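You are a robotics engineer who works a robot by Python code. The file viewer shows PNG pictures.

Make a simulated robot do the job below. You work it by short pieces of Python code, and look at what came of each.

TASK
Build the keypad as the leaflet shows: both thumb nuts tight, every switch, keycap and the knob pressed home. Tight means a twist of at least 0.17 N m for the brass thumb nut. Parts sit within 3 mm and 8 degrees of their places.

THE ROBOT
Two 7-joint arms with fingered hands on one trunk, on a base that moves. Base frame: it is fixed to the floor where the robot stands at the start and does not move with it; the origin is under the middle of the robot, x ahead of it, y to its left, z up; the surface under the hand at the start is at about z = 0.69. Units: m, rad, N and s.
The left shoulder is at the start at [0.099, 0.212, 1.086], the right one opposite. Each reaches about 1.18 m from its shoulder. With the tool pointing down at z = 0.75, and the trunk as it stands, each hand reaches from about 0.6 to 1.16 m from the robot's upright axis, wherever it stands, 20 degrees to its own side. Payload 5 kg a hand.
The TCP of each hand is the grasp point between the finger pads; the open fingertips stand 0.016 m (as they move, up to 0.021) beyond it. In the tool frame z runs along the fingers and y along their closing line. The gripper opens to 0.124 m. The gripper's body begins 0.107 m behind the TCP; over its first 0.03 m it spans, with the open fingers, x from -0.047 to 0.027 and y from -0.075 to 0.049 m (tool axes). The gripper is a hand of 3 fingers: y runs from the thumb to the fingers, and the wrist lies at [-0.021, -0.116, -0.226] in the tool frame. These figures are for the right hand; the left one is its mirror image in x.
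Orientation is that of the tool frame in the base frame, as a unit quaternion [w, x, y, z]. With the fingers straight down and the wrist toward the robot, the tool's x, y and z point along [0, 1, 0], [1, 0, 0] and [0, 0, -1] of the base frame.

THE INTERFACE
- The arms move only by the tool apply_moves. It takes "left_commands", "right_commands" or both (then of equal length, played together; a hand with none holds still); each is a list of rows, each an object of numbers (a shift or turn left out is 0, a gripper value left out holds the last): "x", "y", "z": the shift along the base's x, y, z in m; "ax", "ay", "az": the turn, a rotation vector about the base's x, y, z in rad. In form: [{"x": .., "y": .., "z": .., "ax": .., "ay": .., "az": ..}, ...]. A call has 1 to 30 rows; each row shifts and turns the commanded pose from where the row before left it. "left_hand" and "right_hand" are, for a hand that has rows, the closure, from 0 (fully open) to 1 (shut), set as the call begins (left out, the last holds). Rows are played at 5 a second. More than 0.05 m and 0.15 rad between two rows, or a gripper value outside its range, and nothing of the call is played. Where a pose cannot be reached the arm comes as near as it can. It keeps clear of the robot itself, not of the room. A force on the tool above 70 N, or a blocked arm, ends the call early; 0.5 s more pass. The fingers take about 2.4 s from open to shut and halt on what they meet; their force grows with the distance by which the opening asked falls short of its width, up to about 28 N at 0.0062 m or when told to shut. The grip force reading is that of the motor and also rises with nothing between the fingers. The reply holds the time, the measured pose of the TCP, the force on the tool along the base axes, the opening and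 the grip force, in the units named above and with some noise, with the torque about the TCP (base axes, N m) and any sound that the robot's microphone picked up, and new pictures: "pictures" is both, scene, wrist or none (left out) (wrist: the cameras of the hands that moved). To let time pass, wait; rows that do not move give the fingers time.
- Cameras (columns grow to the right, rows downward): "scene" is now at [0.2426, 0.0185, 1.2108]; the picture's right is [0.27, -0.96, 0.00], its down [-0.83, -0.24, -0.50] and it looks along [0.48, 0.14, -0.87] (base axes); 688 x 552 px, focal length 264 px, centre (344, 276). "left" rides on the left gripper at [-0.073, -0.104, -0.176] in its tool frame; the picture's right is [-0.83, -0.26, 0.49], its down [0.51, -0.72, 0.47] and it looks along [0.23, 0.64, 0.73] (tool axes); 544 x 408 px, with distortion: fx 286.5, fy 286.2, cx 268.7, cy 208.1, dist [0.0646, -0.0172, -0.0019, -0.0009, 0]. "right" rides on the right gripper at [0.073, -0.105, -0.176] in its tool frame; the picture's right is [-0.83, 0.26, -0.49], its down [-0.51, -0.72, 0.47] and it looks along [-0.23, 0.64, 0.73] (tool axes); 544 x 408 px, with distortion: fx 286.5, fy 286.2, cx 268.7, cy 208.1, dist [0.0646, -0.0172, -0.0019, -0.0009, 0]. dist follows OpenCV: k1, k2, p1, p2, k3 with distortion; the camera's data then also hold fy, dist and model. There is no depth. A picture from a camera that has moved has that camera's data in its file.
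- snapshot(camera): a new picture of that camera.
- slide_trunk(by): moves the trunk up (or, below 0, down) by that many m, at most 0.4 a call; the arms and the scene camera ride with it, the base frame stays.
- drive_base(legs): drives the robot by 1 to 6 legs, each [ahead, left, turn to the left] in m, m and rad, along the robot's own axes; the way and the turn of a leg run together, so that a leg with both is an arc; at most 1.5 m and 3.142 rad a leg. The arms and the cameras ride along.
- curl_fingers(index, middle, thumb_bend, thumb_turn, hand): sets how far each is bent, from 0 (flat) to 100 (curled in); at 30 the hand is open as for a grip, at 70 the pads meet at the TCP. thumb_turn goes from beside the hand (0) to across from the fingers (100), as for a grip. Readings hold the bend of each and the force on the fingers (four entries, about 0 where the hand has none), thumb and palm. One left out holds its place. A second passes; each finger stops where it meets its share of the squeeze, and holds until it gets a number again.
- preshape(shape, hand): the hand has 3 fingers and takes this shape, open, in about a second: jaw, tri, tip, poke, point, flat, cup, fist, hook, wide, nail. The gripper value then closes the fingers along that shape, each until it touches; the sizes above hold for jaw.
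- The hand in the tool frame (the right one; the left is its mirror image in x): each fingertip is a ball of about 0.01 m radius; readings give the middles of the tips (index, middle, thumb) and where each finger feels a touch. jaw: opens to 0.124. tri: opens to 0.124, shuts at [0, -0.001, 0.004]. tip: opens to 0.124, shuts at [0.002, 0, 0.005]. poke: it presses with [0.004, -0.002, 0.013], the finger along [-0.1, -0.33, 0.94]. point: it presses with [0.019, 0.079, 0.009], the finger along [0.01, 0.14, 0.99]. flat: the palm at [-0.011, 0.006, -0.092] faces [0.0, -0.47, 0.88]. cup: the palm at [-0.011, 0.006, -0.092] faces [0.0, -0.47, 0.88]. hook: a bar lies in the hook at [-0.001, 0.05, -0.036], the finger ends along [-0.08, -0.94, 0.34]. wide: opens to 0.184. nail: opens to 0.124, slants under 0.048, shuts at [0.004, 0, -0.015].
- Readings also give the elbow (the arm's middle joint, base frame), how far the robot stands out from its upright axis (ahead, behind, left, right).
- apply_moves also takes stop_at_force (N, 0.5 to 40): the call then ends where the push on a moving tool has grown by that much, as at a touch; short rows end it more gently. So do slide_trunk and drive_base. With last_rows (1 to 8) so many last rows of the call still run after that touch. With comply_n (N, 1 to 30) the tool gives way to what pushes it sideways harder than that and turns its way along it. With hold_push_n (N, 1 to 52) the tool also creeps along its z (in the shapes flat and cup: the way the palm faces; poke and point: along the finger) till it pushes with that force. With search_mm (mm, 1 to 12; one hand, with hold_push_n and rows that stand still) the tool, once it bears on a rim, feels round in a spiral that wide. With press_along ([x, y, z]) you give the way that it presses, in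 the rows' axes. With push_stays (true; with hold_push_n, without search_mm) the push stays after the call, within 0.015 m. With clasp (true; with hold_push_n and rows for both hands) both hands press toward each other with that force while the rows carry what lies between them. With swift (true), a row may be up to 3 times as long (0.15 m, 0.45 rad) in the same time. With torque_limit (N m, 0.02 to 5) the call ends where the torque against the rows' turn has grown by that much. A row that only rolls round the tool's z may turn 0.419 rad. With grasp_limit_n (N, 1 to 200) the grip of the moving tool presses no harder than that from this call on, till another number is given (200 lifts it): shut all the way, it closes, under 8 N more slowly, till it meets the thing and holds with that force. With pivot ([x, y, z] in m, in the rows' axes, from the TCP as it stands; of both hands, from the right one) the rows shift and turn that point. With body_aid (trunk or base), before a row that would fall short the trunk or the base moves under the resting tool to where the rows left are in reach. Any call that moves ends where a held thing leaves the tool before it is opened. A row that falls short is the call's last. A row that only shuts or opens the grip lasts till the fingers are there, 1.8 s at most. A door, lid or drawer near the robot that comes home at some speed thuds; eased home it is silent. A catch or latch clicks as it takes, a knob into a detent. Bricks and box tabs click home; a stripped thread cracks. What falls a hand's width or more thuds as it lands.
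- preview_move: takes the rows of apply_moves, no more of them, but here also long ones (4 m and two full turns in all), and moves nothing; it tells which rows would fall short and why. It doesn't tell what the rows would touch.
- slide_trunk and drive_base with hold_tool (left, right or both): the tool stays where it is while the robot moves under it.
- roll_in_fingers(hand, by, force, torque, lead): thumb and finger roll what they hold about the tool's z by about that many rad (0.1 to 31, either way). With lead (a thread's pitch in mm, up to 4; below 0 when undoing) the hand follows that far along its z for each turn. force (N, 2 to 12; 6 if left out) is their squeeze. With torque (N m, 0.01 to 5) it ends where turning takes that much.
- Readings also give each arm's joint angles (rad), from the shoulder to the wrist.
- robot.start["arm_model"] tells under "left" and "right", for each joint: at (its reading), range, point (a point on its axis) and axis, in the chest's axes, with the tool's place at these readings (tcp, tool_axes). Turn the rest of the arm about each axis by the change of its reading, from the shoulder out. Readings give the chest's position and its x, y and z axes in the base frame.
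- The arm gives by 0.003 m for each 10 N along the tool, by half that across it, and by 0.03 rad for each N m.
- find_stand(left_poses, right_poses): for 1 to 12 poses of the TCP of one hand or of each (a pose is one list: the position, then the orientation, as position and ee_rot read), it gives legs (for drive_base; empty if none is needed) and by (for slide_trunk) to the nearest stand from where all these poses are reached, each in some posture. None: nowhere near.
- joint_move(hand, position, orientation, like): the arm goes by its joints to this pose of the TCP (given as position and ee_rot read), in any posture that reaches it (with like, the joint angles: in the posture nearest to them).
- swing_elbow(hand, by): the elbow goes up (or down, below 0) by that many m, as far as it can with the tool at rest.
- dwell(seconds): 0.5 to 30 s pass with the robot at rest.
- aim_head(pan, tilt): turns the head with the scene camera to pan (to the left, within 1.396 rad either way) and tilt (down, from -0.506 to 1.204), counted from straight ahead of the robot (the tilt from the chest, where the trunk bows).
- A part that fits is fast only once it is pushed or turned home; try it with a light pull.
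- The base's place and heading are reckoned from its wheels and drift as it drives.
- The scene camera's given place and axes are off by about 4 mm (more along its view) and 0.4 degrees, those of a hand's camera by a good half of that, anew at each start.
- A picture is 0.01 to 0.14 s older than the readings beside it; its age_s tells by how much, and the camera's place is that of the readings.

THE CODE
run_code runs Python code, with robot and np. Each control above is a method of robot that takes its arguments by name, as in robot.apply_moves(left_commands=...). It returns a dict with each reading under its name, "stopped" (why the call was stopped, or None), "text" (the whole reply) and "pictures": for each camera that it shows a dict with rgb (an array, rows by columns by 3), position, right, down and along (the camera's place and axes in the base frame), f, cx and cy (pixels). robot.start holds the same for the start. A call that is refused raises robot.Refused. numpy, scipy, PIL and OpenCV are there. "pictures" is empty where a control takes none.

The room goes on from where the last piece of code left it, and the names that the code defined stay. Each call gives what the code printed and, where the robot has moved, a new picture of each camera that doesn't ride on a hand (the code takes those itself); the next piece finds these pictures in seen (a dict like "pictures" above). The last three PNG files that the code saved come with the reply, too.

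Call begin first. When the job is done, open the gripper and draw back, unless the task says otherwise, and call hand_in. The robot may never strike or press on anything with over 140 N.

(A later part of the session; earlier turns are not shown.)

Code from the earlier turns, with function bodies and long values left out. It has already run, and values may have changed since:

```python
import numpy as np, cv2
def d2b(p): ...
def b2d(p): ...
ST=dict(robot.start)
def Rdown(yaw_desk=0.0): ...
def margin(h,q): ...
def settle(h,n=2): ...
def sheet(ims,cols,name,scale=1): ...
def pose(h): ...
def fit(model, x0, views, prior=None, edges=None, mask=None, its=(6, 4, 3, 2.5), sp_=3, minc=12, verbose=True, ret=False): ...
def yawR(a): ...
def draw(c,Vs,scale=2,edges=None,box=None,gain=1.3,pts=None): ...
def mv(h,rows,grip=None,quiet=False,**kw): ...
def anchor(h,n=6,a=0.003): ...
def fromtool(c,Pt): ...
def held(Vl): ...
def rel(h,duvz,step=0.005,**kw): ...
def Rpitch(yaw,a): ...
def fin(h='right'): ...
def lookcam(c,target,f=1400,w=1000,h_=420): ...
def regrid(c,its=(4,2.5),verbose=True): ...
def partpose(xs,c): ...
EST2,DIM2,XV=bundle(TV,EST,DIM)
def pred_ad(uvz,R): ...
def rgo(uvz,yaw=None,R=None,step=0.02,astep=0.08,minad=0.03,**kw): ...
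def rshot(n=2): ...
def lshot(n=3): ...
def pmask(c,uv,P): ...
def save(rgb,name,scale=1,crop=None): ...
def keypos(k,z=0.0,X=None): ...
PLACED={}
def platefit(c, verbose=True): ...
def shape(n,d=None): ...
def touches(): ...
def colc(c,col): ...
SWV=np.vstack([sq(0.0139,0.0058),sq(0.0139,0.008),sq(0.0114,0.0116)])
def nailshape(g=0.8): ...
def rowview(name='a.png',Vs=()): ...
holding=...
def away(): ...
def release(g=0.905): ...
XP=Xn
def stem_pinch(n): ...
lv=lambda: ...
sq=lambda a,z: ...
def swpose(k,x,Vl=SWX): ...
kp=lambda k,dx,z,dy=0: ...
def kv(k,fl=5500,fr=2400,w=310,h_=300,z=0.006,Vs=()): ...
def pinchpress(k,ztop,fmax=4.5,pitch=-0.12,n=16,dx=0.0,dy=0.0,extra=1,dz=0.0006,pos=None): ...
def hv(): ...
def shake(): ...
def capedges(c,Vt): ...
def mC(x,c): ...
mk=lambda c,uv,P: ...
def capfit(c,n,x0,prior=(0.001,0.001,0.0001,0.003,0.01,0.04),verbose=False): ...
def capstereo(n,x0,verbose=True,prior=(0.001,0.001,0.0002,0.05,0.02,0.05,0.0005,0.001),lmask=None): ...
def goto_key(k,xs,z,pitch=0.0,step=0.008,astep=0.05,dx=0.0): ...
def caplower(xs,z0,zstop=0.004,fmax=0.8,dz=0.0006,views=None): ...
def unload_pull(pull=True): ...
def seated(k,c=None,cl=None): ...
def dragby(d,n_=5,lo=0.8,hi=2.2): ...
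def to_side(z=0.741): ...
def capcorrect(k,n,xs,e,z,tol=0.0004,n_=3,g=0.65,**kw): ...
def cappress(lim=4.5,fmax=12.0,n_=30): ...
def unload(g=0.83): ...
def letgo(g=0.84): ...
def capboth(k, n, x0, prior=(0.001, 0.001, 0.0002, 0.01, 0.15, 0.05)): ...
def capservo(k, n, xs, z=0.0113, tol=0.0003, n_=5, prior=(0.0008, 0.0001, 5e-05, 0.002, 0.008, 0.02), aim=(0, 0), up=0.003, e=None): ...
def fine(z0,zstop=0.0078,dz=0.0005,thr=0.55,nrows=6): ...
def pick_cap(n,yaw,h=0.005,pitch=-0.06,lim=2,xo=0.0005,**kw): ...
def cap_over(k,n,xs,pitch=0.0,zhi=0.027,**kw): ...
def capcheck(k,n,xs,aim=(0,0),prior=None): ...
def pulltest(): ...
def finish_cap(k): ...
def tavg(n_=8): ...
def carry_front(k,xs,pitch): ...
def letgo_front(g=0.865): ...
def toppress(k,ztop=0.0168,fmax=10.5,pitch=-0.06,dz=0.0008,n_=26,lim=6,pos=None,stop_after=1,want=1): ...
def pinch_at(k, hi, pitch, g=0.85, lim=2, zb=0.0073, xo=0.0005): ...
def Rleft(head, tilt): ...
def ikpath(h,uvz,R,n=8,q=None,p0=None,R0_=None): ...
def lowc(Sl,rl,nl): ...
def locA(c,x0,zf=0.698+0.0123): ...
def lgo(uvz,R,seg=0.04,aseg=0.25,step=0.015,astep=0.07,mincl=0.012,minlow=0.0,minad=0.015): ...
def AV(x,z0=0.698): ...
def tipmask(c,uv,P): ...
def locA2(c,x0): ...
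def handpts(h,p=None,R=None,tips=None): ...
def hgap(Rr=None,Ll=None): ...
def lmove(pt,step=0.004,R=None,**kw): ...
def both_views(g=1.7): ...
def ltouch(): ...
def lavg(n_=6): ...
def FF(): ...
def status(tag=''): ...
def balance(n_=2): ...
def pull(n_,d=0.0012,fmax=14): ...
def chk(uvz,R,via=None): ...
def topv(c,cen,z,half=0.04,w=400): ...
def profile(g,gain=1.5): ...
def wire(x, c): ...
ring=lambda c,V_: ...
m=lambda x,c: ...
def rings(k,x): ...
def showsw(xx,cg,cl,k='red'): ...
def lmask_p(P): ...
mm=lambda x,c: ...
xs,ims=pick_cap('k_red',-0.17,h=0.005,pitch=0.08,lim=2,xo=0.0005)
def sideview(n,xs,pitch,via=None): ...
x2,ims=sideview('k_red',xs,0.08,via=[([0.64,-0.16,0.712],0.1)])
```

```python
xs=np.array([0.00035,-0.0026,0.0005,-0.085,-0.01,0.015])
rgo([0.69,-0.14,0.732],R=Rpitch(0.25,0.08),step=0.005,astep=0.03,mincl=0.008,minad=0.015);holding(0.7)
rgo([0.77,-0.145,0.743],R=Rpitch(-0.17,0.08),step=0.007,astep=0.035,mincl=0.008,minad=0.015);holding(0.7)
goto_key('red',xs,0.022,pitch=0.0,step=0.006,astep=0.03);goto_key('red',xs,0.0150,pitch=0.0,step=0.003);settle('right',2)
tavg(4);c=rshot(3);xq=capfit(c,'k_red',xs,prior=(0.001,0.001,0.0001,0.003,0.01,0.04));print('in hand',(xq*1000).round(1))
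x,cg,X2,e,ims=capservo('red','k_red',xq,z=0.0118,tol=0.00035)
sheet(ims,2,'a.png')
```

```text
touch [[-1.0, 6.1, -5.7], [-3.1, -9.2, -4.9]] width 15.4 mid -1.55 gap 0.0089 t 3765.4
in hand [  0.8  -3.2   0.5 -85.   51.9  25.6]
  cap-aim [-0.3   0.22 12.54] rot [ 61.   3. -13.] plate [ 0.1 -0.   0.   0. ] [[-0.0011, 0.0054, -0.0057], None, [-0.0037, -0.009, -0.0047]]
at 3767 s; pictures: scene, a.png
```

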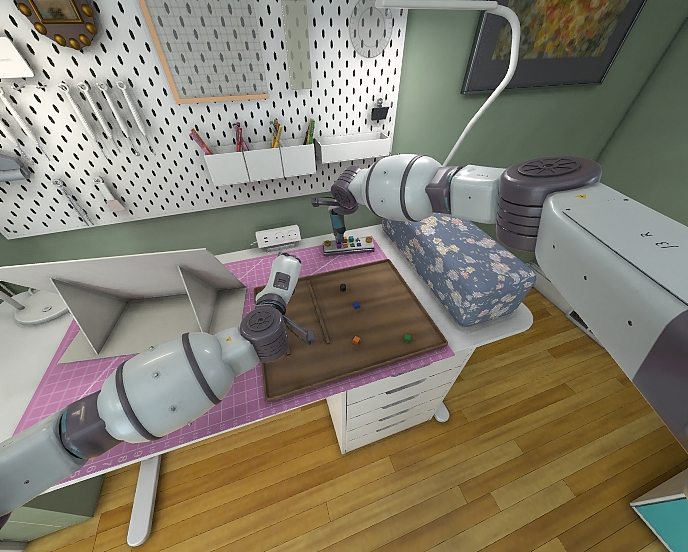

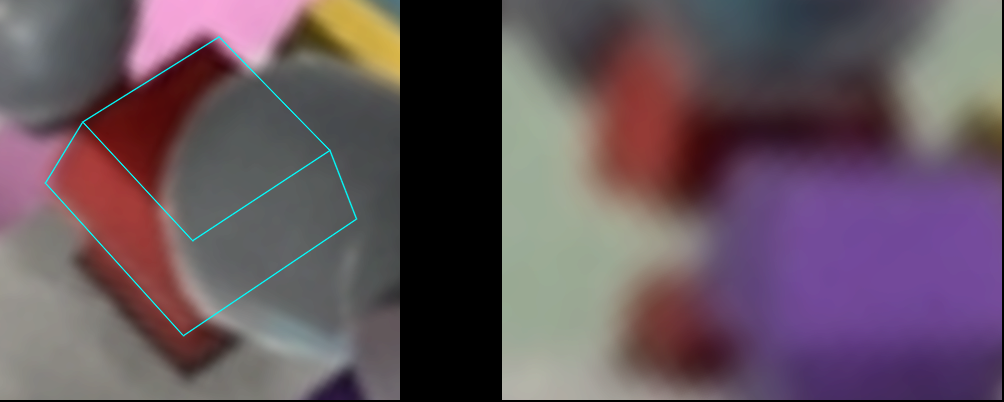

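```python
rel('right',[0,0,0.0075],0.0015);mv('right',[dict(z=-0.0005)]*4+[dict(z=0)]*3);tavg(4)
cg=regrid(rshot(5),verbose=False);cl=lshot(8);Vl=shape('k_red')
m=lambda x,c:held(Vl)(x[:6],cg)+(x[6]*cl['right']+x[7]*cl['down'] if c['hand']=='left' else 0)
lm=lambda P:(P-cg['tool'][0])@cg['tool'][1][:,2]>-0.0055
xf=fit(m,np.r_[xq,-0.0003,-0.0004],[colc(cg,'red'),colc(cl,'red')],prior=[0.001,0.001,0.0003,0.02,0.1,0.05,0.0004,0.001],edges=capedges,mask=lambda c,uv,P:pmask(c,uv,P) if c['hand']=='right' else lm(P),its=(2.5,2,1.5),sp_=1.0,minc=12);print((xf*1000).round(1))
P=fromtool(cg,(0.002,-0.003,-0.003))
sheet([draw(lookcam(cl,P,7000,600,480),[m(xf,cl)],1,gain=1.9,edges=capedges),draw(lookcam(cl,P,7000,600,480),[],1,gain=2.4),draw(lookcam(cg,P,3200,480,480),[m(xf,cg)],1,gain=1.9,edges=lambda c,V_:capedges(cg,V_))],3,'a.png')
```

```text
touch [[-1.1, 5.9, -6.0], [-2.7, -9.0, -4.9]] width 14.9 mid -1.56 gap 0.0089 t 3771.1
fit n 54 med|e| 0.11 inl 0.98 [ 0.0006 -0.0031  0.0005 -0.0838  0.0416  0.0315 -0.0003  0.0002]
[  0.6  -3.1   0.5 -83.8  41.6  31.5  -0.3   0.2]
Traceback (most recent call last):
  File "code368", line 7, in <module>
    sheet([draw(lookcam(cl,P,7000,600,480),[m(xf,cl)],1,gain=1.9,edges=capedges),draw(lookcam(cl,P,7000,600,480),[],1,gain=2.4),draw(lookcam(cg,P,3200,480,480),[m(xf,cg)],1,gain=1.9,edges=lambda c,V_:capedges(cg,V_))],3,'a.png')
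           ~~~~^^^^^^^^^^^^^^^^^^^^^^^^^^^^^^^^^^^^^^^^^^^^^^^^^^^^^^^^^^^^^^^^^
  File "code42", line 66, in draw
    for a,b in (edges or sil_edges)(c,Vt):
               ~~~~~~~~~~~~~~~~~~~~^^^^^^
  File "code267", line 4, in capedges
    if c['hand']=='right':
       ~^^^^^^^^
KeyError: 'hand'
at 3771 s; pictures: scene
```

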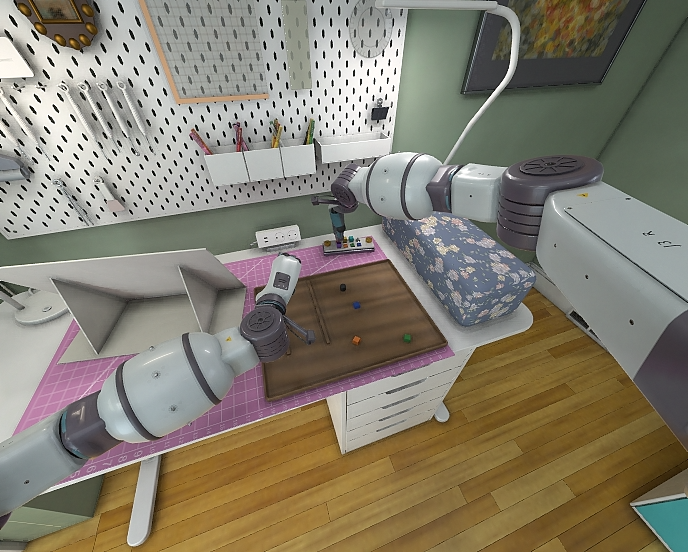

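```python
sheet([draw(lookcam(cl,P,7000,600,480),[m(xf,cl)],1,gain=1.9),draw(lookcam(cl,P,7000,600,480),[],1,gain=2.4),draw(lookcam(cg,P,3200,480,480),[m(xf,cg)],1,gain=1.9,edges=lambda c,V_:capedges(cg,V_))],3,'a.png')
```

```text
at 3771 s; pictures: a.png
```

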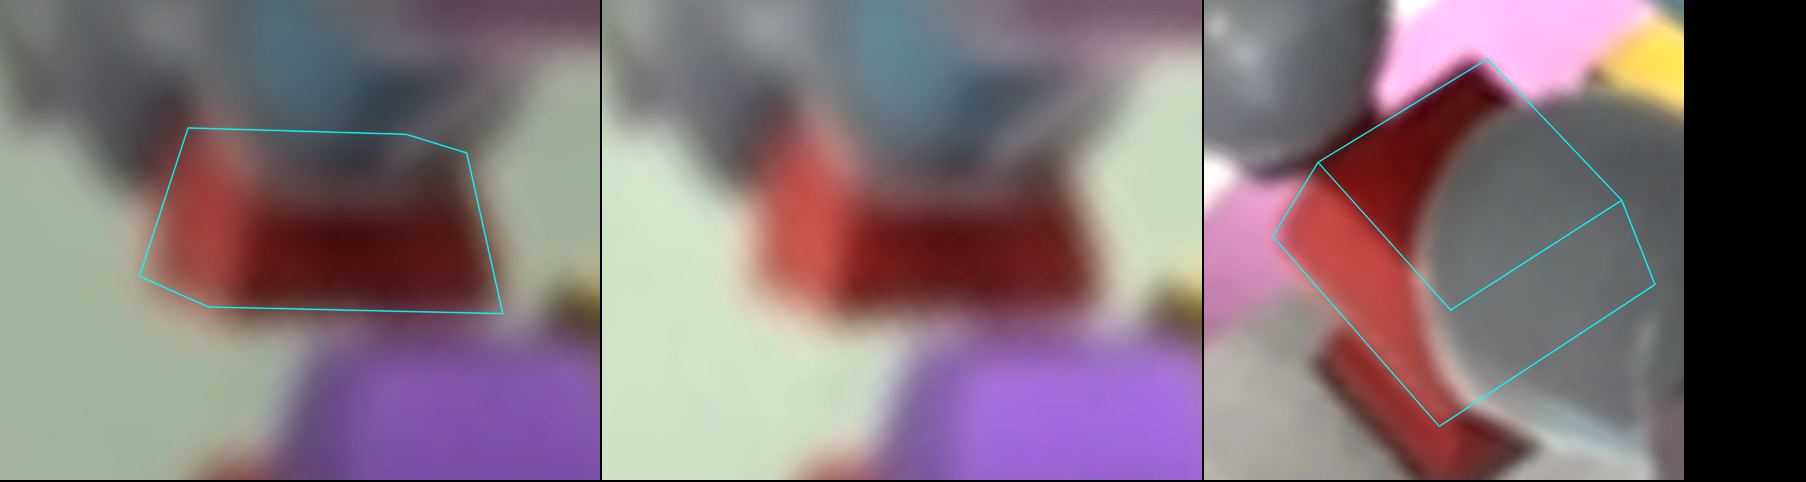

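```python
xs=np.array([0.00045,-0.0029,0.0005,-0.085,-0.015,0.015])
rel('right',[0,0,-0.0035],0.001)
x,cg,X2,e,ims=capservo('red','k_red',xs,z=0.0118,tol=0.00035)
zf,hit,F=fine(e[2],zstop=0.0086);print(zf,hit,touches())
ims+=kv('red',6500,2600,460,400,z=0.011)
sheet(ims,4,'a.png')
```

```text
cap-aim [ 0.05 -0.02 10.23] rot [-5.  4.  1.] plate [ 0.1 -0.   0.  -0. ] [[-0.0006, 0.0068, -0.006], None, [-0.0029, -0.0091, -0.0055]]
  cap-aim [-0.15  0.1  11.86] rot [-5.  4.  1.] plate [ 0.1 -0.   0.  -0.1] [[-0.0016, 0.006, -0.0059], None, [-0.003, -0.0086, -0.0045]]
  cap z 11.4 [-0.02 -0.03 -0.01] [1.8 1.8]
  cap z 10.9 [0.03 0.13 0.17] [1.8 1.8]
  cap z 10.4 [ 0.26 -0.04  0.  ] [1.8 1.8]
  cap z 9.9 [0.01 0.03 0.18] [1.9 1.8]
  cap z 9.4 [-0.04  0.11  0.01] [1.8 1.8]
  cap z 8.9 [-0.05 -0.12 -0.19] [1.8 1.8]
  cap z 8.4 [-0.26  0.17 -0.01] [1.8 1.8]
0.008363821495437074 False [[-0.0006, 0.0058, -0.0057], None, [-0.002, -0.0093, -0.0047]]
at 3788 s; pictures: scene, a.png
```

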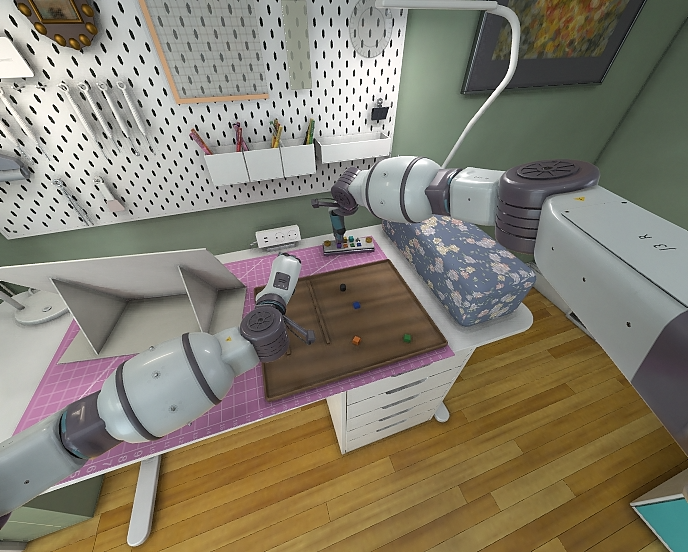

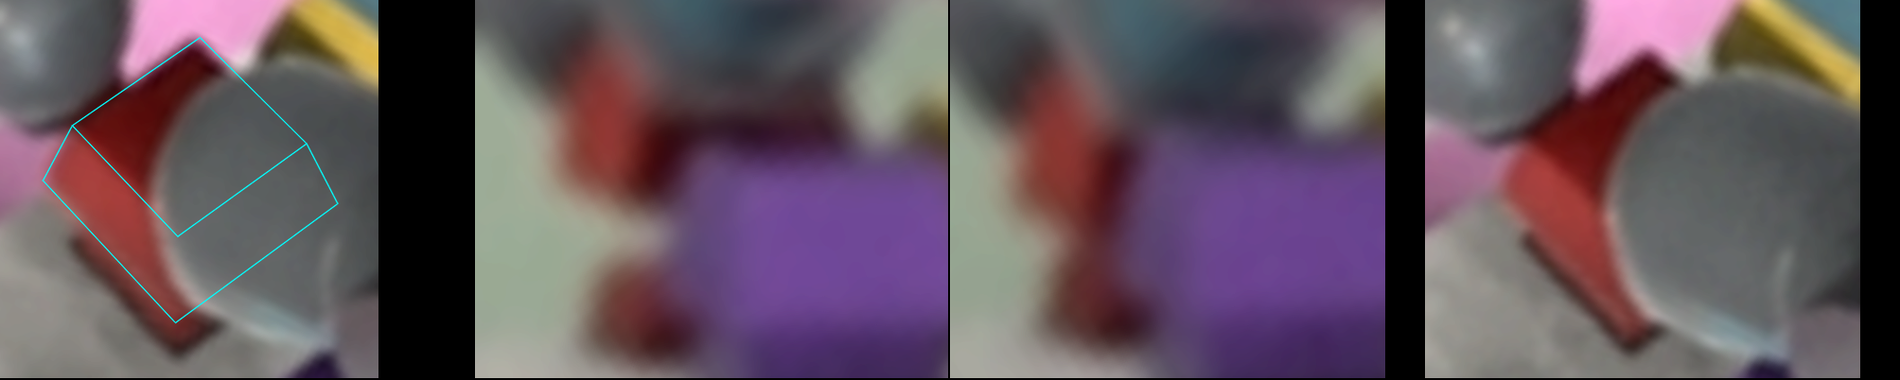

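```python
x,cg,X2,e,ims=capcheck('red','k_red',xs)
if e[2]<0.0092:
    r=mv('right',[dict(z=0.0004)]+[dict(z=0)]*4,grip=0.895);fin();print(touches(),b2d(np.array(ST['right_mean force'])).round(1))
    rel('right',[0,0,0.004],0.001);fin();rel('right',[0,0,0.008],0.003);settle('right',2)
    ims+=kv('red',6500,2600,460,400,z=0.011);seated('red')
sheet(ims,4,'a.png')
```

```text
cap-aim [-0.11 -0.01  8.8 ] rot [-5.  5.  1.] plate [ 0.1 -0.   0.  -0. ] [[-0.0006, 0.0058, -0.0057], None, [-0.002, -0.0093, -0.0047]]
  gap 0.0121 ff [0.0, 0.1, 0.1, 0.0, 0.0, 0.1] tips [[5.7, 15.1, -13.8], [2.2, -17.3, -15.7]] z 0.7276 F [0.3, -0.5, -0.6] grip 0.1 t 3789.1
[None, None, None] [ 0.1  0.2 -0.1]
  gap 0.0121 ff [0.0, 0.1, 0.1, 0.0, 0.1, 0.0] tips [[5.7, 15.1, -13.8], [2.2, -17.3, -15.7]] z 0.7312 F [-0.1, -0.4, -0.7] grip 0.1 t 3790.3
red seated [  -0.     0.2    7.2 -101.1   -9.6   11.7]
at 3792 s; pictures: scene, a.png
```

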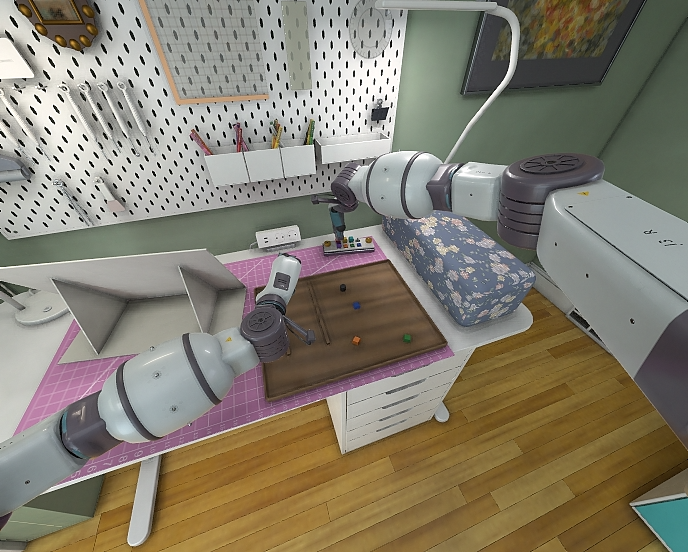

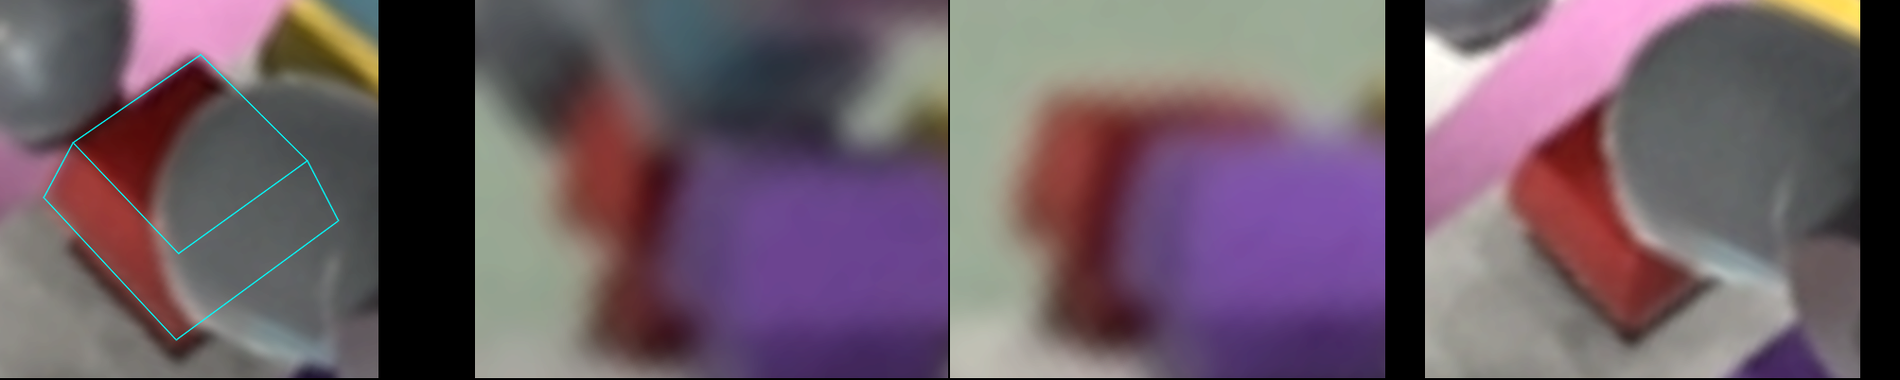

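```python
snd=toppress('red',pitch=0.0,fmax=10.5)
if snd: PLACED['red']=0.016
away();nailshape(0.82);anchor('right',4);settle('right',2);rowview('b.png')
cg=regrid(rshot(3));print(platefit(cg),XP)
save(draw(lookcam(cg,d2b(keypos('orange',0.008)+[0.008,-0.01,0]),1500,800,400),[],1,gain=1.3),'a.png')
```

```text
dz -0.8 z 0.7301 [ 0.3 -0.   0.1] [0.  0.  0.1] [[7.0, 6.0, -15.0], [3.0, -8.0, -18.0]]
  dz -1.7 z 0.7298 [-0.3  0.2  0.1] [0.  0.  0.1] [[7.0, 6.0, -15.0], [3.0, -8.0, -18.0]]
  dz -2.4 z 0.7299 [-0.  -0.5  0.6] [0. 0. 0.] [[7.0, 6.0, -15.0], [3.0, -8.0, -18.0]]
  dz -3.2 z 0.7296 [0.2 0.2 1.4] [0. 0. 0.] [[7.0, 6.0, -15.0], [3.0, -8.0, -18.0]]
  dz -4.0 z 0.7306 [0.7 0.6 3. ] [0.  0.  0.1] [[7.0, 6.0, -15.0], [3.0, -8.0, -18.0]]
  dz -4.8 z 0.7305 [ 0.4 -0.3  3.2] [0. 0. 0.] [[7.0, 6.0, -15.0], [3.0, -8.0, -18.0]]
  dz -5.6 z 0.7288 [0.9 0.4 4.6] [0.  0.  0.1] [[7.0, 6.0, -15.0], [3.0, -8.0, -18.0]]
  dz -6.4 z 0.7287 [1.  0.4 6.7] [0.  0.  0.1] [[7.0, 6.0, -16.0], [3.0, -8.0, -18.0]]
  dz -7.2 z 0.7287 [1.  1.  6.4] [0.1 0.1 0. ] [[7.0, 6.0, -16.0], [3.0, -8.0, -18.0]]
  dz -8.0 z 0.7281 [-1.4  0.   7.6] [0.1 0.  0.1] [[7.0, 6.0, -16.0], [3.0, -10.0, -17.0]]
  dz -8.8 z 0.7281 [-0.9 -0.9  8.6] [0. 0. 0.] [[7.0, 6.0, -16.0], [3.0, -10.0, -17.0]]
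  SOUND ['heard: snap']
  dz -9.6 z 0.7280 [0.6 0.6 9.2] [0.1 0.  0. ] [[7.0, 6.0, -16.0], [3.0, -10.0, -17.0]]
  dz -10.4 z 0.7278 [-0.5 -0.4 11.2] [0.  0.1 0. ] [[7.0, 6.0, -16.0], [3.0, -10.0, -18.0]]
unloaded [ 0.2 -0.1  0.2]
red [('heard: snap', np.float64(9.2))]
  regrid n 192 tool shift [-0.1   0.23  0.17] rot [ 0.5  1.8 -1.4]
fit n 18 med|e| 0.04 inl 1.00 [ 0.8201 -0.1839  0.719  -0.1825]
[ 0.8201 -0.1839  0.719  -0.1825] [ 0.8203 -0.1839  0.719  -0.1825]
at 3826 s; pictures: scene, b.png, a.png
```

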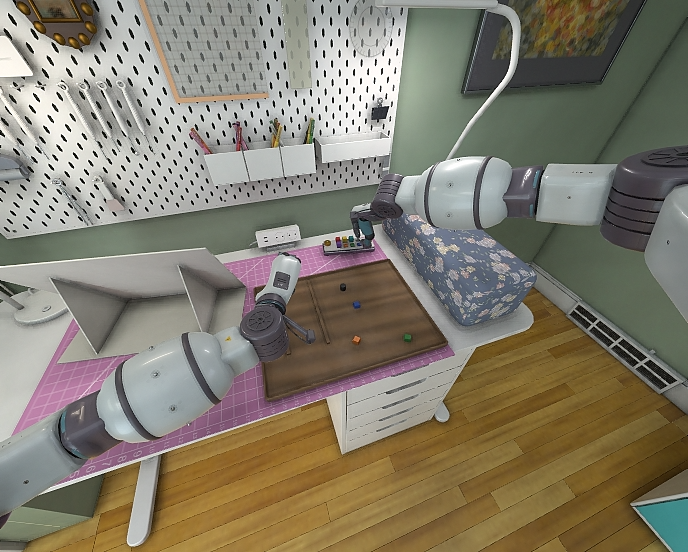

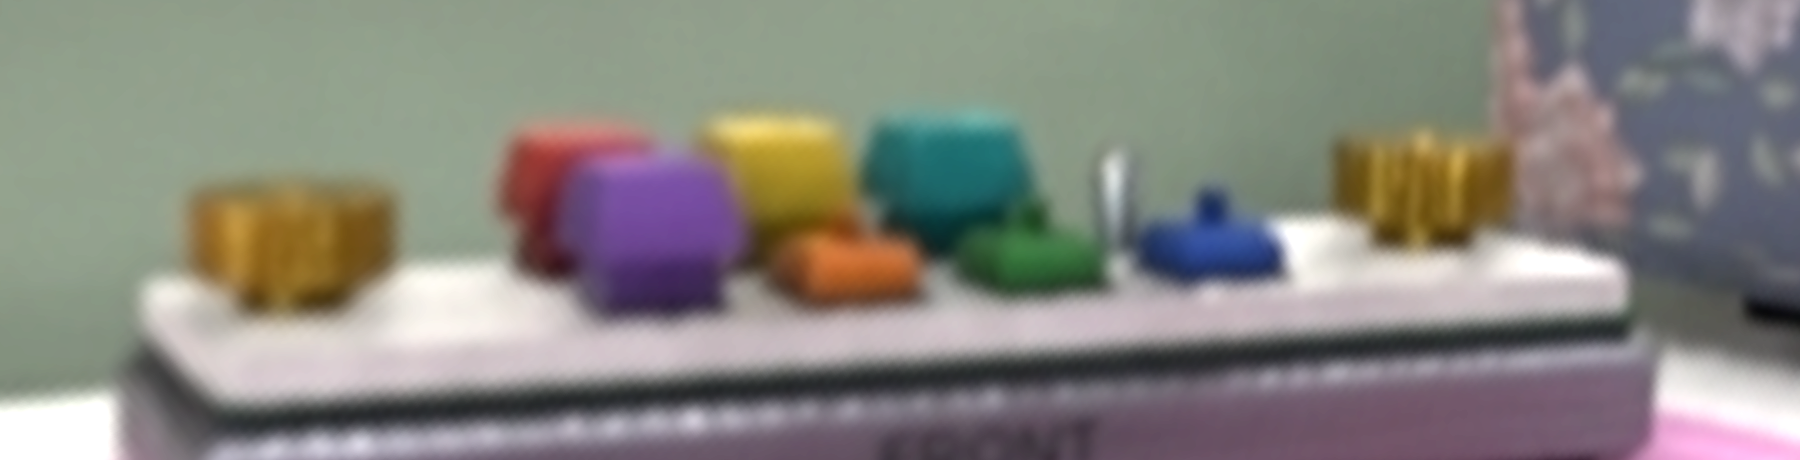

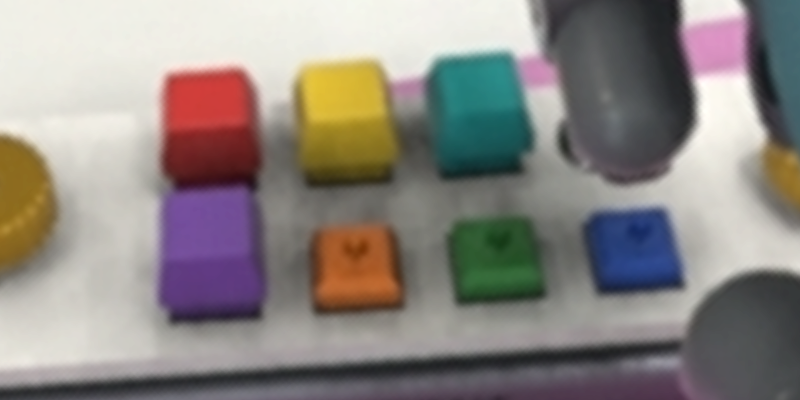

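```python
for n,yaws in (('k_orange',(0.78,0.3,-0.2,-0.79)),('k_green',(1.04,-0.2,-0.53)),('k_blue',(-0.04,)),('knob',(-0.2,0.3))):
    for yaw in yaws:
        pos=[*EST2[n][:2],0.70];R=Rpitch(yaw,-0.13);q,e_,_,cl_,pts=ikpath('right',pos,R,n=16)
        print(n,yaw,cl_,round(margin('right',q),2),q.round(2),pred_ad(pos,R),pred_ad([*EST2[n][:2],0.745],Rdown(yaw))[0],chk(pos,R)[:24])
```

```text
k_orange 0.78 (np.float64(0.071), 'bolster', 'fore') 0.35 [ 2.05  1.08 -2.01  2.17  0.71 -0.47  0.69] (0.035, (np.float64(0.07), 'bolster', 'fore'), np.float64(0.0)) 0.032 every row is in reach
ri
k_orange 0.3 (np.float64(0.088), 'bolster', 'fore') 0.23 [ 1.92  1.04 -1.89  2.28  0.31 -0.93  1.35] (0.049, (np.float64(0.087), 'bolster', 'fore'), np.float64(0.0)) 0.054 every row is in reach
ri
k_orange -0.2 (np.float64(0.104), 'bolster', 'fore') 0.21 [ 1.9   0.89 -1.89  2.31  0.3  -1.43  1.8 ] (0.045, (np.float64(0.102), 'bolster', 'fore'), np.float64(0.0)) 0.055 every row is in reach
ri
k_orange -0.79 (np.float64(0.093), 'bolster', 'fore') 0.12 [ 1.88  0.69 -1.84  2.21  0.55 -1.89  2.29] (-0.034, (np.float64(0.095), 'bolster', 'fore'), np.float64(0.0)) 0.014 every row is in reach
ri
k_green 1.04 (np.float64(-0.023), 'bolster', 'fore') 0.45 [ 2.11  1.32 -2.04  2.06  1.83 -0.42 -0.71] (0.151, (np.float64(-0.023), 'bolster', 'fore'), np.float64(0.0001)) 0.143 every row is in reach
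ri
k_green -0.2 (np.float64(0.111), 'bolster', 'hand') 0.15 [ 1.9   1.22 -1.93  2.36  0.23 -1.2   1.68] (0.162, (np.float64(0.111), 'bolster', 'hand'), np.float64(0.0)) 0.171 every row is in reach
ri
k_green -0.53 (np.float64(0.105), 'bolster', 'fing') 0.15 [ 1.9   1.1  -1.92  2.36  0.31 -1.52  1.96] (0.117, (np.float64(0.105), 'bolster', 'fing'), np.float64(0.0)) 0.137 every row is in reach
ri
k_blue -0.04 (np.float64(0.056), 'bolster', 'fore') 0.45 [ 1.96  0.93 -1.86  2.06  0.41 -1.06  1.53] (0.056, (np.float64(0.053), 'bolster', 'fore'), np.float64(0.0)) 0.088 every row is in reach
ri
knob -0.2 (np.float64(0.073), 'bolster', 'fore') 0.65 [ 1.99  0.77 -1.84  1.87  0.49 -1.14  1.61] (0.012, (np.float64(0.069), 'bolster', 'fore'), np.float64(0.0)) 0.036 every row is in reach
ri
knob 0.3 (np.float64(0.047), 'bolster', 'fore') 0.69 [ 2.01  0.86 -1.87  1.82  0.63 -0.68  1.1 ] (0.082, (np.float64(0.044), 'bolster', 'fore'), np.float64(0.0)) 0.073 every row is in reach
ri
at 3826 s; pictures: scene
```

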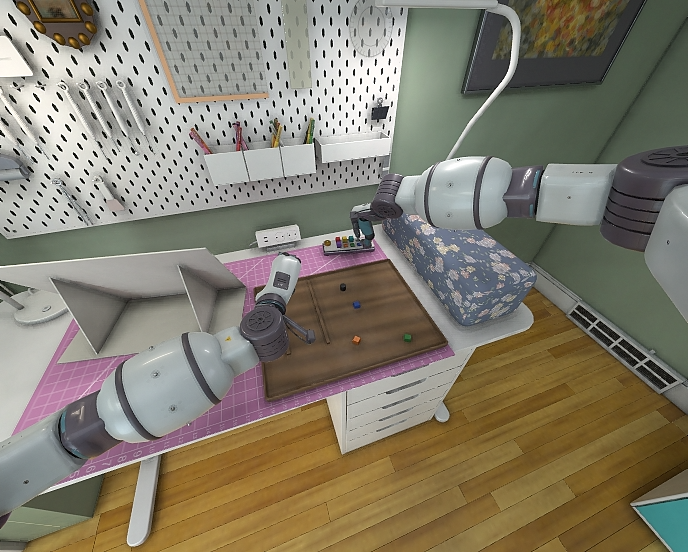

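```python
rgo([0.62,-0.19,0.75],R=Rpitch(0.2,-0.03),mincl=0.008)
rgo([0.50,-0.15,0.745],R=Rpitch(0.6,0),mincl=0.008)
xs,ims=pick_cap('k_orange',0.78,h=0.0058,pitch=-0.13,lim=2,xo=0.0005);tavg(4)
sheet(ims,4,'a.png')
```

```text
[([0.0, 0.1, 0.0], -0.5), ([0.0, 0.0, 0.0], -0.3), ([0.0, 0.0, 0.0], 0.5), ([0.1, 0.2, 0.0], -0.2), ([0.0, 0.0, 0.0], -0.3), ([0.0, 0.1, 0.0], -0.5), ([0.0, 0.0, 0.0], 0.0)]
fit n 24 med|e| 0.20 inl 1.00 [ 0.447  -0.0784  0.738 ]
foot in tool [ -0.05  -1.35  -0.71 129.99  -1.45  24.64] ff [0.1, 0.0, 0.0, 0.0, 0.1, 0.0] F [0.23, -0.27, 0.35]
  gap 0.0093 ff [2.3, 0.0, 0.0, 0.1, 2.2, 0.0] tips [[6.4, 13.4, -14.1], [3.9, -17.8, -15.9]] z 0.6977 F [-0.1, -0.5, -0.8] grip 2.1 t 3845.3
[[0.0006, 0.0062, -0.0064], None, [-0.0017, -0.0109, -0.0062]]
[[0.0005, 0.0065, -0.0066], None, [-0.0022, -0.0117, -0.0064]]
  gap 0.0093 ff [2.4, 0.0, 0.0, 0.0, 2.2, 0.0] tips [[6.4, 13.4, -14.1], [3.9, -17.8, -15.9]] z 0.7007 F [-0.9, -0.1, 0.7] grip 1.7 t 3846.9
in hand [  0.4  -3.9  -0.7 130.   -1.7  28.1] [  0.3  -4.   -0.7 130.1  -1.9  14.5]
touch [[0.2, 5.8, -6.0], [-2.5, -10.8, -6.1]] width 16.5 mid -2.50 gap 0.0093 t 3848.1
at 3848 s; pictures: scene, a.png
```

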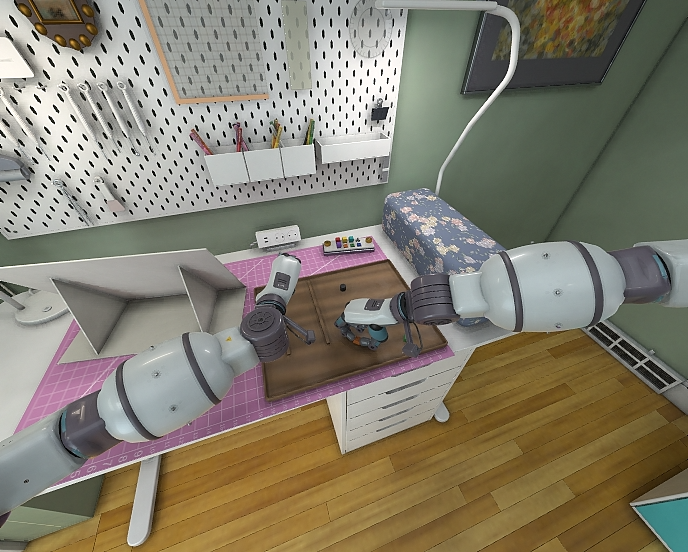

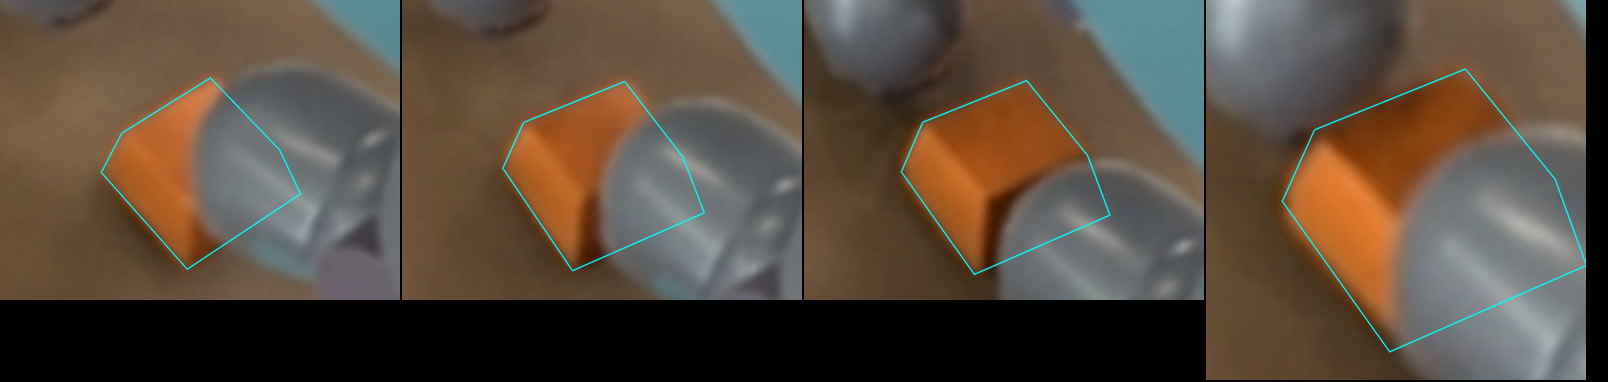

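```python
rgo([0.46,-0.11,0.7012],R=Rpitch(0.5,-0.13),step=0.004,astep=0.025,mincl=0.008,minad=0.015);holding(0.7)
rgo([0.49,-0.16,0.7015],R=Rpitch(0.3,-0.13),step=0.005,astep=0.025,mincl=0.008,minad=0.015);holding(0.7)
x2,ims=sideview('k_orange',xs,-0.13,via=[([0.55,-0.175,0.708],0.3),([0.63,-0.165,0.712],0.35)])
cl=lshot(5);P=fromtool(dict(tool=pose('right')),(0.002,-0.003,-0.006))
sheet(ims+[draw(lookcam(cl,P,3500,700,380),[],1,gain=1.9)],3,'a.png')
```

```text
touch [[-1.2, 6.2, -5.9], [-2.0, -10.8, -5.9]] width 17.0 mid -2.31 gap 0.0093 t 3865.4
stereo [  0.32  -4.12  -0.64 134.69  -8.59   6.69  -0.08  -0.31]
at 3865 s; pictures: scene, a.png
```

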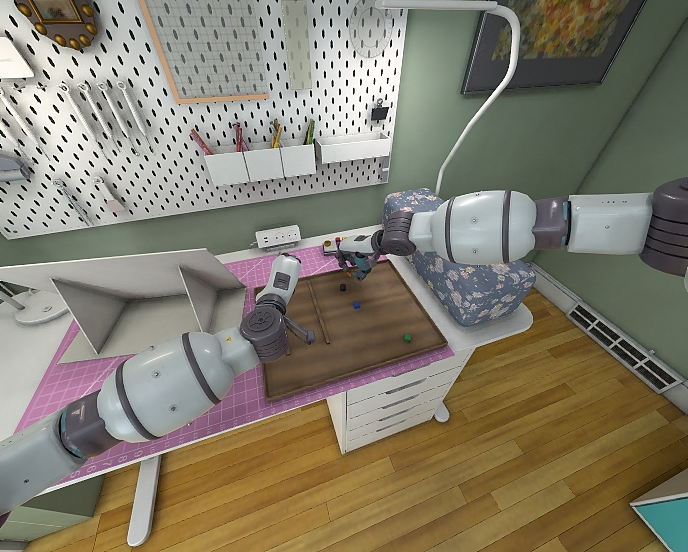

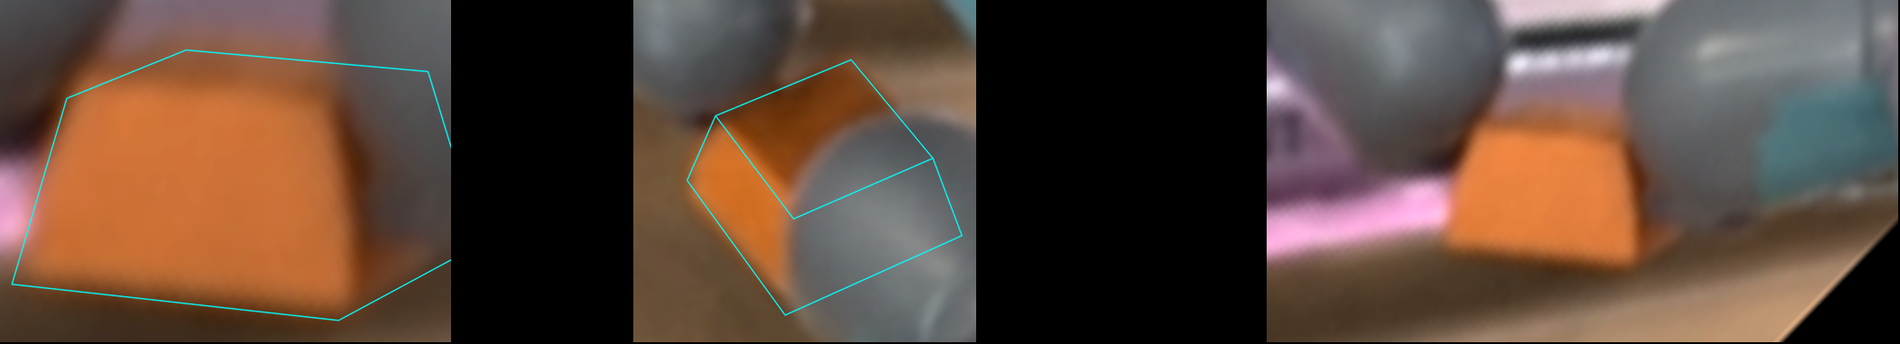

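```python
xs=np.array([0.0003,-0.005,-0.0007,0.13,-0.005,0.01])
def over_front(k,xs,cp=-0.04):
    a=-xs[3]+cp
    rgo([0.69,-0.145,0.730],R=Rpitch(0.25,a),step=0.005,astep=0.03,mincl=0.008,minad=0.015);holding(0.7)
    rgo([0.76,keypos(k)[1]+0.008,0.738],R=Rpitch(-0.17,a),step=0.007,astep=0.035,mincl=0.008,minad=0.015);holding(0.7)
    goto_key(k,xs,0.022,pitch=cp,step=0.006,astep=0.03);goto_key(k,xs,0.0150,pitch=cp,step=0.003);settle('right',2);tavg(4)
over_front('orange',xs)
c=rshot(4);xq=capfit(c,'k_orange',xs,prior=(0.001,0.001,0.0001,0.003,0.005,0.04));print('in hand',(xq*1000).round(1))
x,cg,X2,e,ims=capservo('orange','k_orange',xs,z=0.0118,tol=0.00035)
cl=lshot(6);P=d2b(keypos('orange',0.012))
sheet([ims[0],draw(lookcam(cl,P,7000,600,400),[held(shape('k_orange'))(xs,cg),swpose('orange',np.array([0,0,-0.0052,0,0,0]),SWV)],1,gain=1.9),ims[1]],3,'a.png')
```

```text
touch [[-0.9, 5.8, -5.9], [-2.0, -11.2, -6.0]] width 16.9 mid -2.69 gap 0.0093 t 3875.1
in hand [ -0.6  -4.   -0.7 130.1  -4.8 -99.5]
  cap-aim [ 1.32  0.16 11.73] rot [ -4. -42.   4.] plate [-0.4  0.1 -0.  -0.5] [[-0.0002, 0.0054, -0.0057], None, [-0.0016, -0.0112, -0.0059]]
  cap-aim [ 0.44  0.19 11.94] rot [ -4. -42.   4.] plate [-0.4  0.1 -0.  -0.5] [[-0.0012, 0.0058, -0.0061], None, [-0.002, -0.0111, -0.0059]]
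  cap-aim [-0.03  0.1  11.64] rot [ -5. -42.   4.] plate [-0.4  0.1 -0.  -0.5] [[-0.0004, 0.0066, -0.0062], None, [-0.0021, -0.0115, -0.0059]]
at 3882 s; pictures: scene, a.png
```

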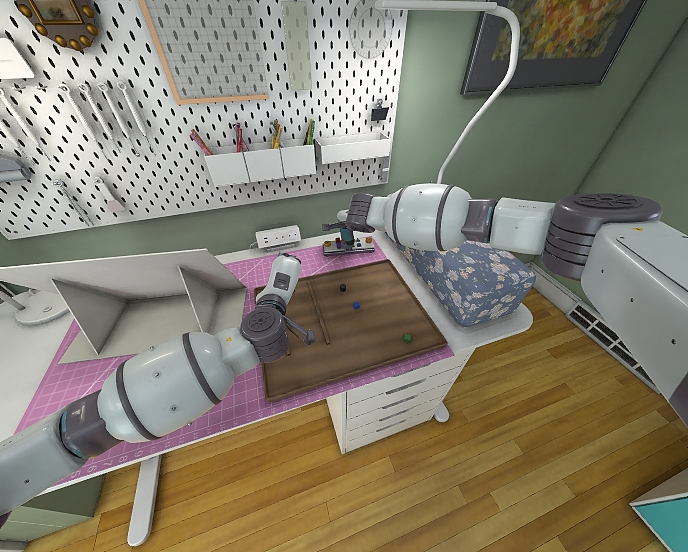

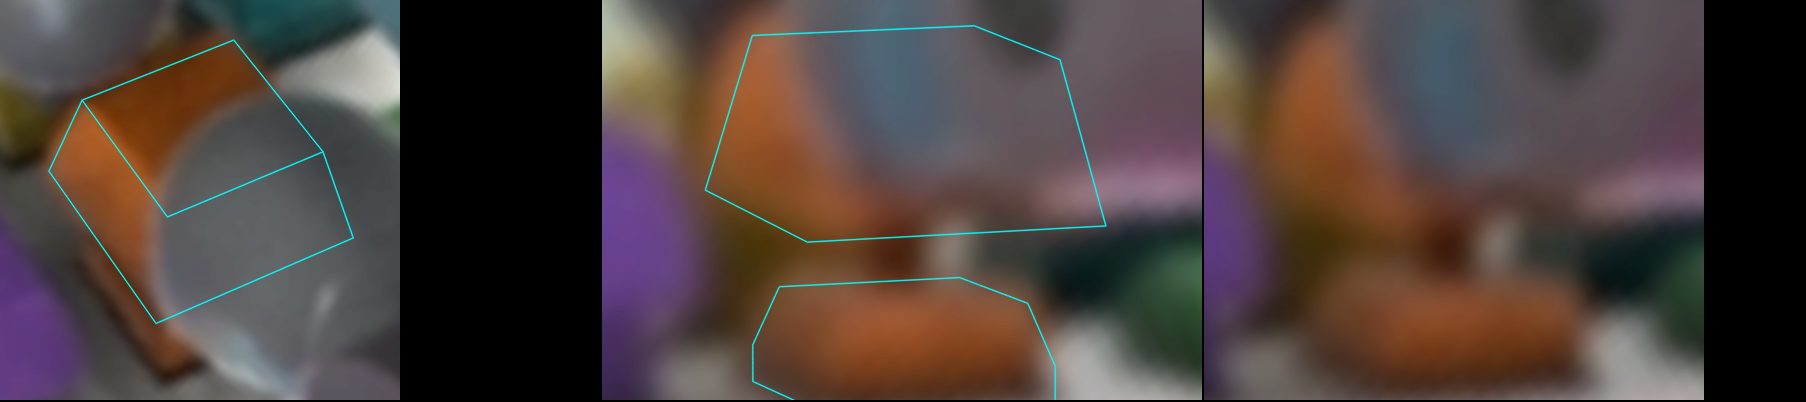

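```python
zf,hit,F=fine(e[2],zstop=0.0088,thr=0.5);print(zf,hit,touches())
x,cg,X2,e,ims=capcheck('orange','k_orange',xs)
sheet(ims,2,'a.png')
```

```text
cap z 11.1 [ 0.02  0.25 -0.17] [1.9 1.9]
  cap z 10.6 [0.21 0.09 0.1 ] [2. 2.]
  cap z 10.1 [-0.09 -0.19 -0.27] [2.  1.9]
  cap z 9.6 [ 0.22  0.23 -0.01] [2. 2.]
  cap z 9.1 [ 0.23  0.01 -0.08] [2.2 1.9]
  cap z 8.6 [ 0.12 -0.21  0.2 ] [1.8 1.8]
0.00863531833469855 False [[-0.0006, 0.006, -0.0064], None, [-0.0019, -0.0095, -0.0067]]
  cap-aim [-0.02  0.04  7.67] rot [ -5. -42.   4.] plate [-0.4  0.1 -0.  -0.3] [[-0.0006, 0.006, -0.0064], None, [-0.0019, -0.0095, -0.0067]]
at 3891 s; pictures: scene, a.png
```

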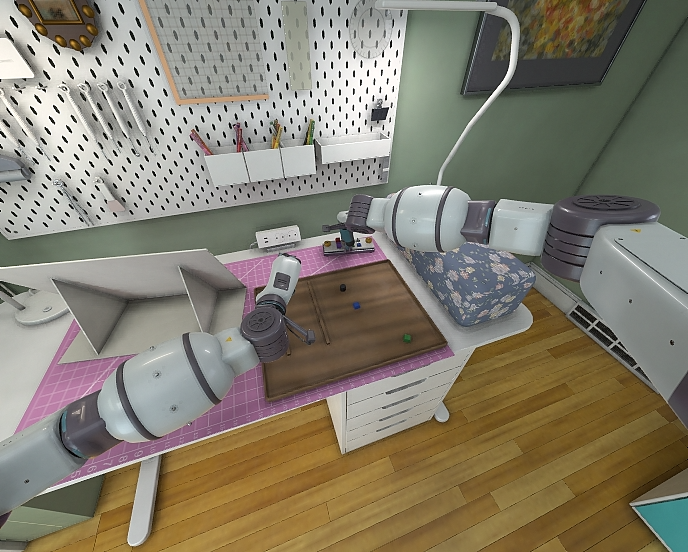

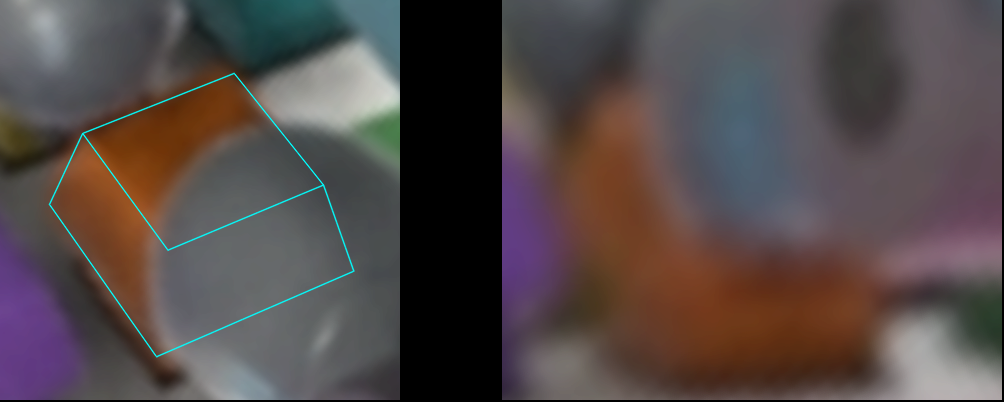

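```python
def zcheck(k,xs):
    cg=regrid(rshot(3),verbose=False);e=b2d(partpose(xs,cg)[0])-keypos(k);print('  z',((e@yawR(XP[3]))*1000).round(2));return e
def release_front(k,xs,zr=0.0088,g=0.888):
    for i in range(8):
        e=zcheck(k,xs)
        if e[2]>zr: break
        mv('right',[dict(z=0.0005)]+[dict(z=0)]*3)
    r=mv('right',[dict(z=0.0005)]+[dict(z=0)]*4,grip=g);fin();print(touches(),b2d(np.array(ST['right_mean force'])).round(1))
    rel('right',[0,0,0.004],0.001);fin();rel('right',[0,0,0.008],0.003);settle('right',2)
release_front('orange',xs)
ims=kv('orange',6500,2600,460,400,z=0.011)
sheet(ims,2,'a.png')
```

```text
z [-0.47  0.09  7.66]
  z [-0.44  0.03  8.67]
  z [-0.46  0.07  8.65]
  z [-0.44  0.04  9.67]
  gap 0.0135 ff [0.0, 0.0, 0.0, 0.1, 0.0, 0.0] tips [[5.3, 16.9, -14.1], [3.7, -17.9, -15.4]] z 0.7304 F [-1.4, 0.7, -0.3] grip 0.1 t 3895.1
[None, None, None] [ 0.2 -0.3  0. ]
  gap 0.0135 ff [0.0, 0.1, 0.1, 0.0, 0.0, 0.0] tips [[5.3, 16.9, -14.1], [3.7, -17.9, -15.4]] z 0.7336 F [-0.5, -0.9, 0.1] grip 0.1 t 3896.2
at 3898 s; pictures: scene, a.png
```

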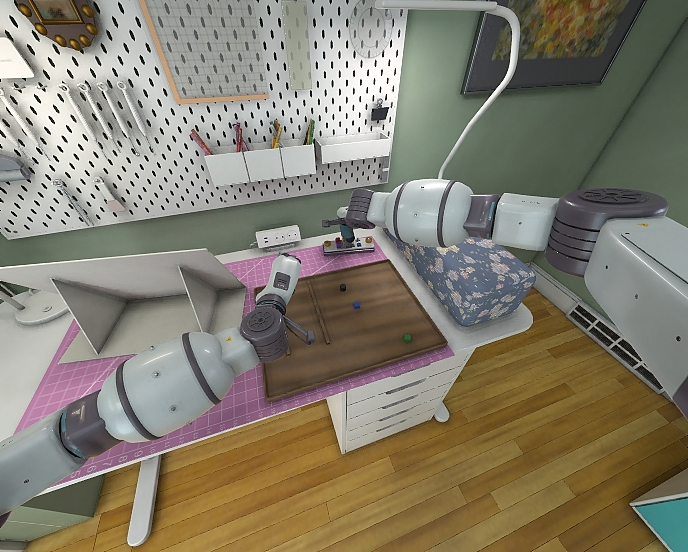

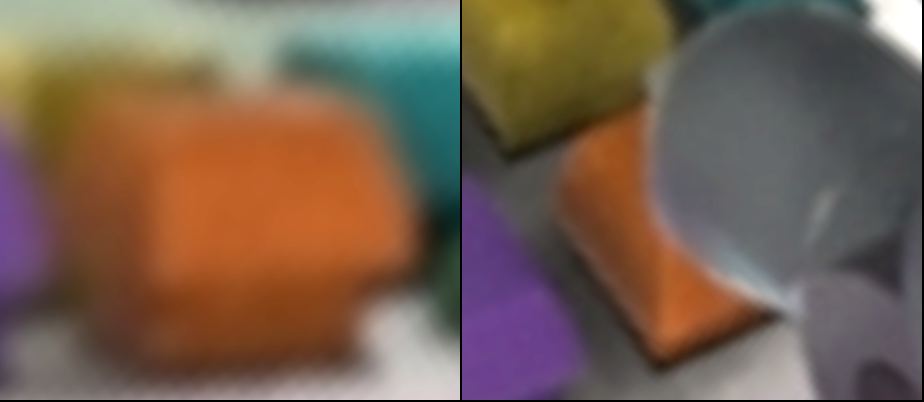

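```python
xo_=seated('orange')
if abs(xo_[2]-0.0073)<0.0012 and np.abs(xo_[:2]).max()<0.0015:
    snd=toppress('orange',pitch=-0.06,fmax=10.5)
    if snd: PLACED['orange']=0.016
    away();nailshape(0.82);anchor('right',4);settle('right',2);rowview('b.png')
    cg=regrid(rshot(3));print(platefit(cg),XP)
    save(draw(lookcam(cg,d2b(keypos('orange',0.008)+[0.008,-0.01,0]),1500,800,400),[],1,gain=1.3),'a.png')
```

```text
orange seated [ -3.6   3.    7.8 231.1  77.9 -19.5]
at 3898 s; pictures: none, as the robot has not moved
```

```python
def seatview(k,name='a.png'):
    rgo(kp(k,-0.004,0.026,-0.024),R=Rpitch(XP[3],-0.06),step=0.005,astep=0.04,mincl=0.008,minad=0.015);settle('right',3)
    Vn=swpose(k,np.array([0,0,0.0073,0,0,0]),shape('k_'+k));cg=regrid(rshot(4),verbose=False);cl=lshot(6);P=d2b(keypos(k,0.011))
    sheet([draw(lookcam(cl,P,6000,600,400),[Vn],1,gain=1.7),draw(lookcam(cg,P,2400,500,400),[Vn],1,gain=1.6,edges=lambda c,V_:capedges(cg,V_))],2,name)
seatview('orange')
```

```text
at 3900 s; pictures: scene, a.png
```

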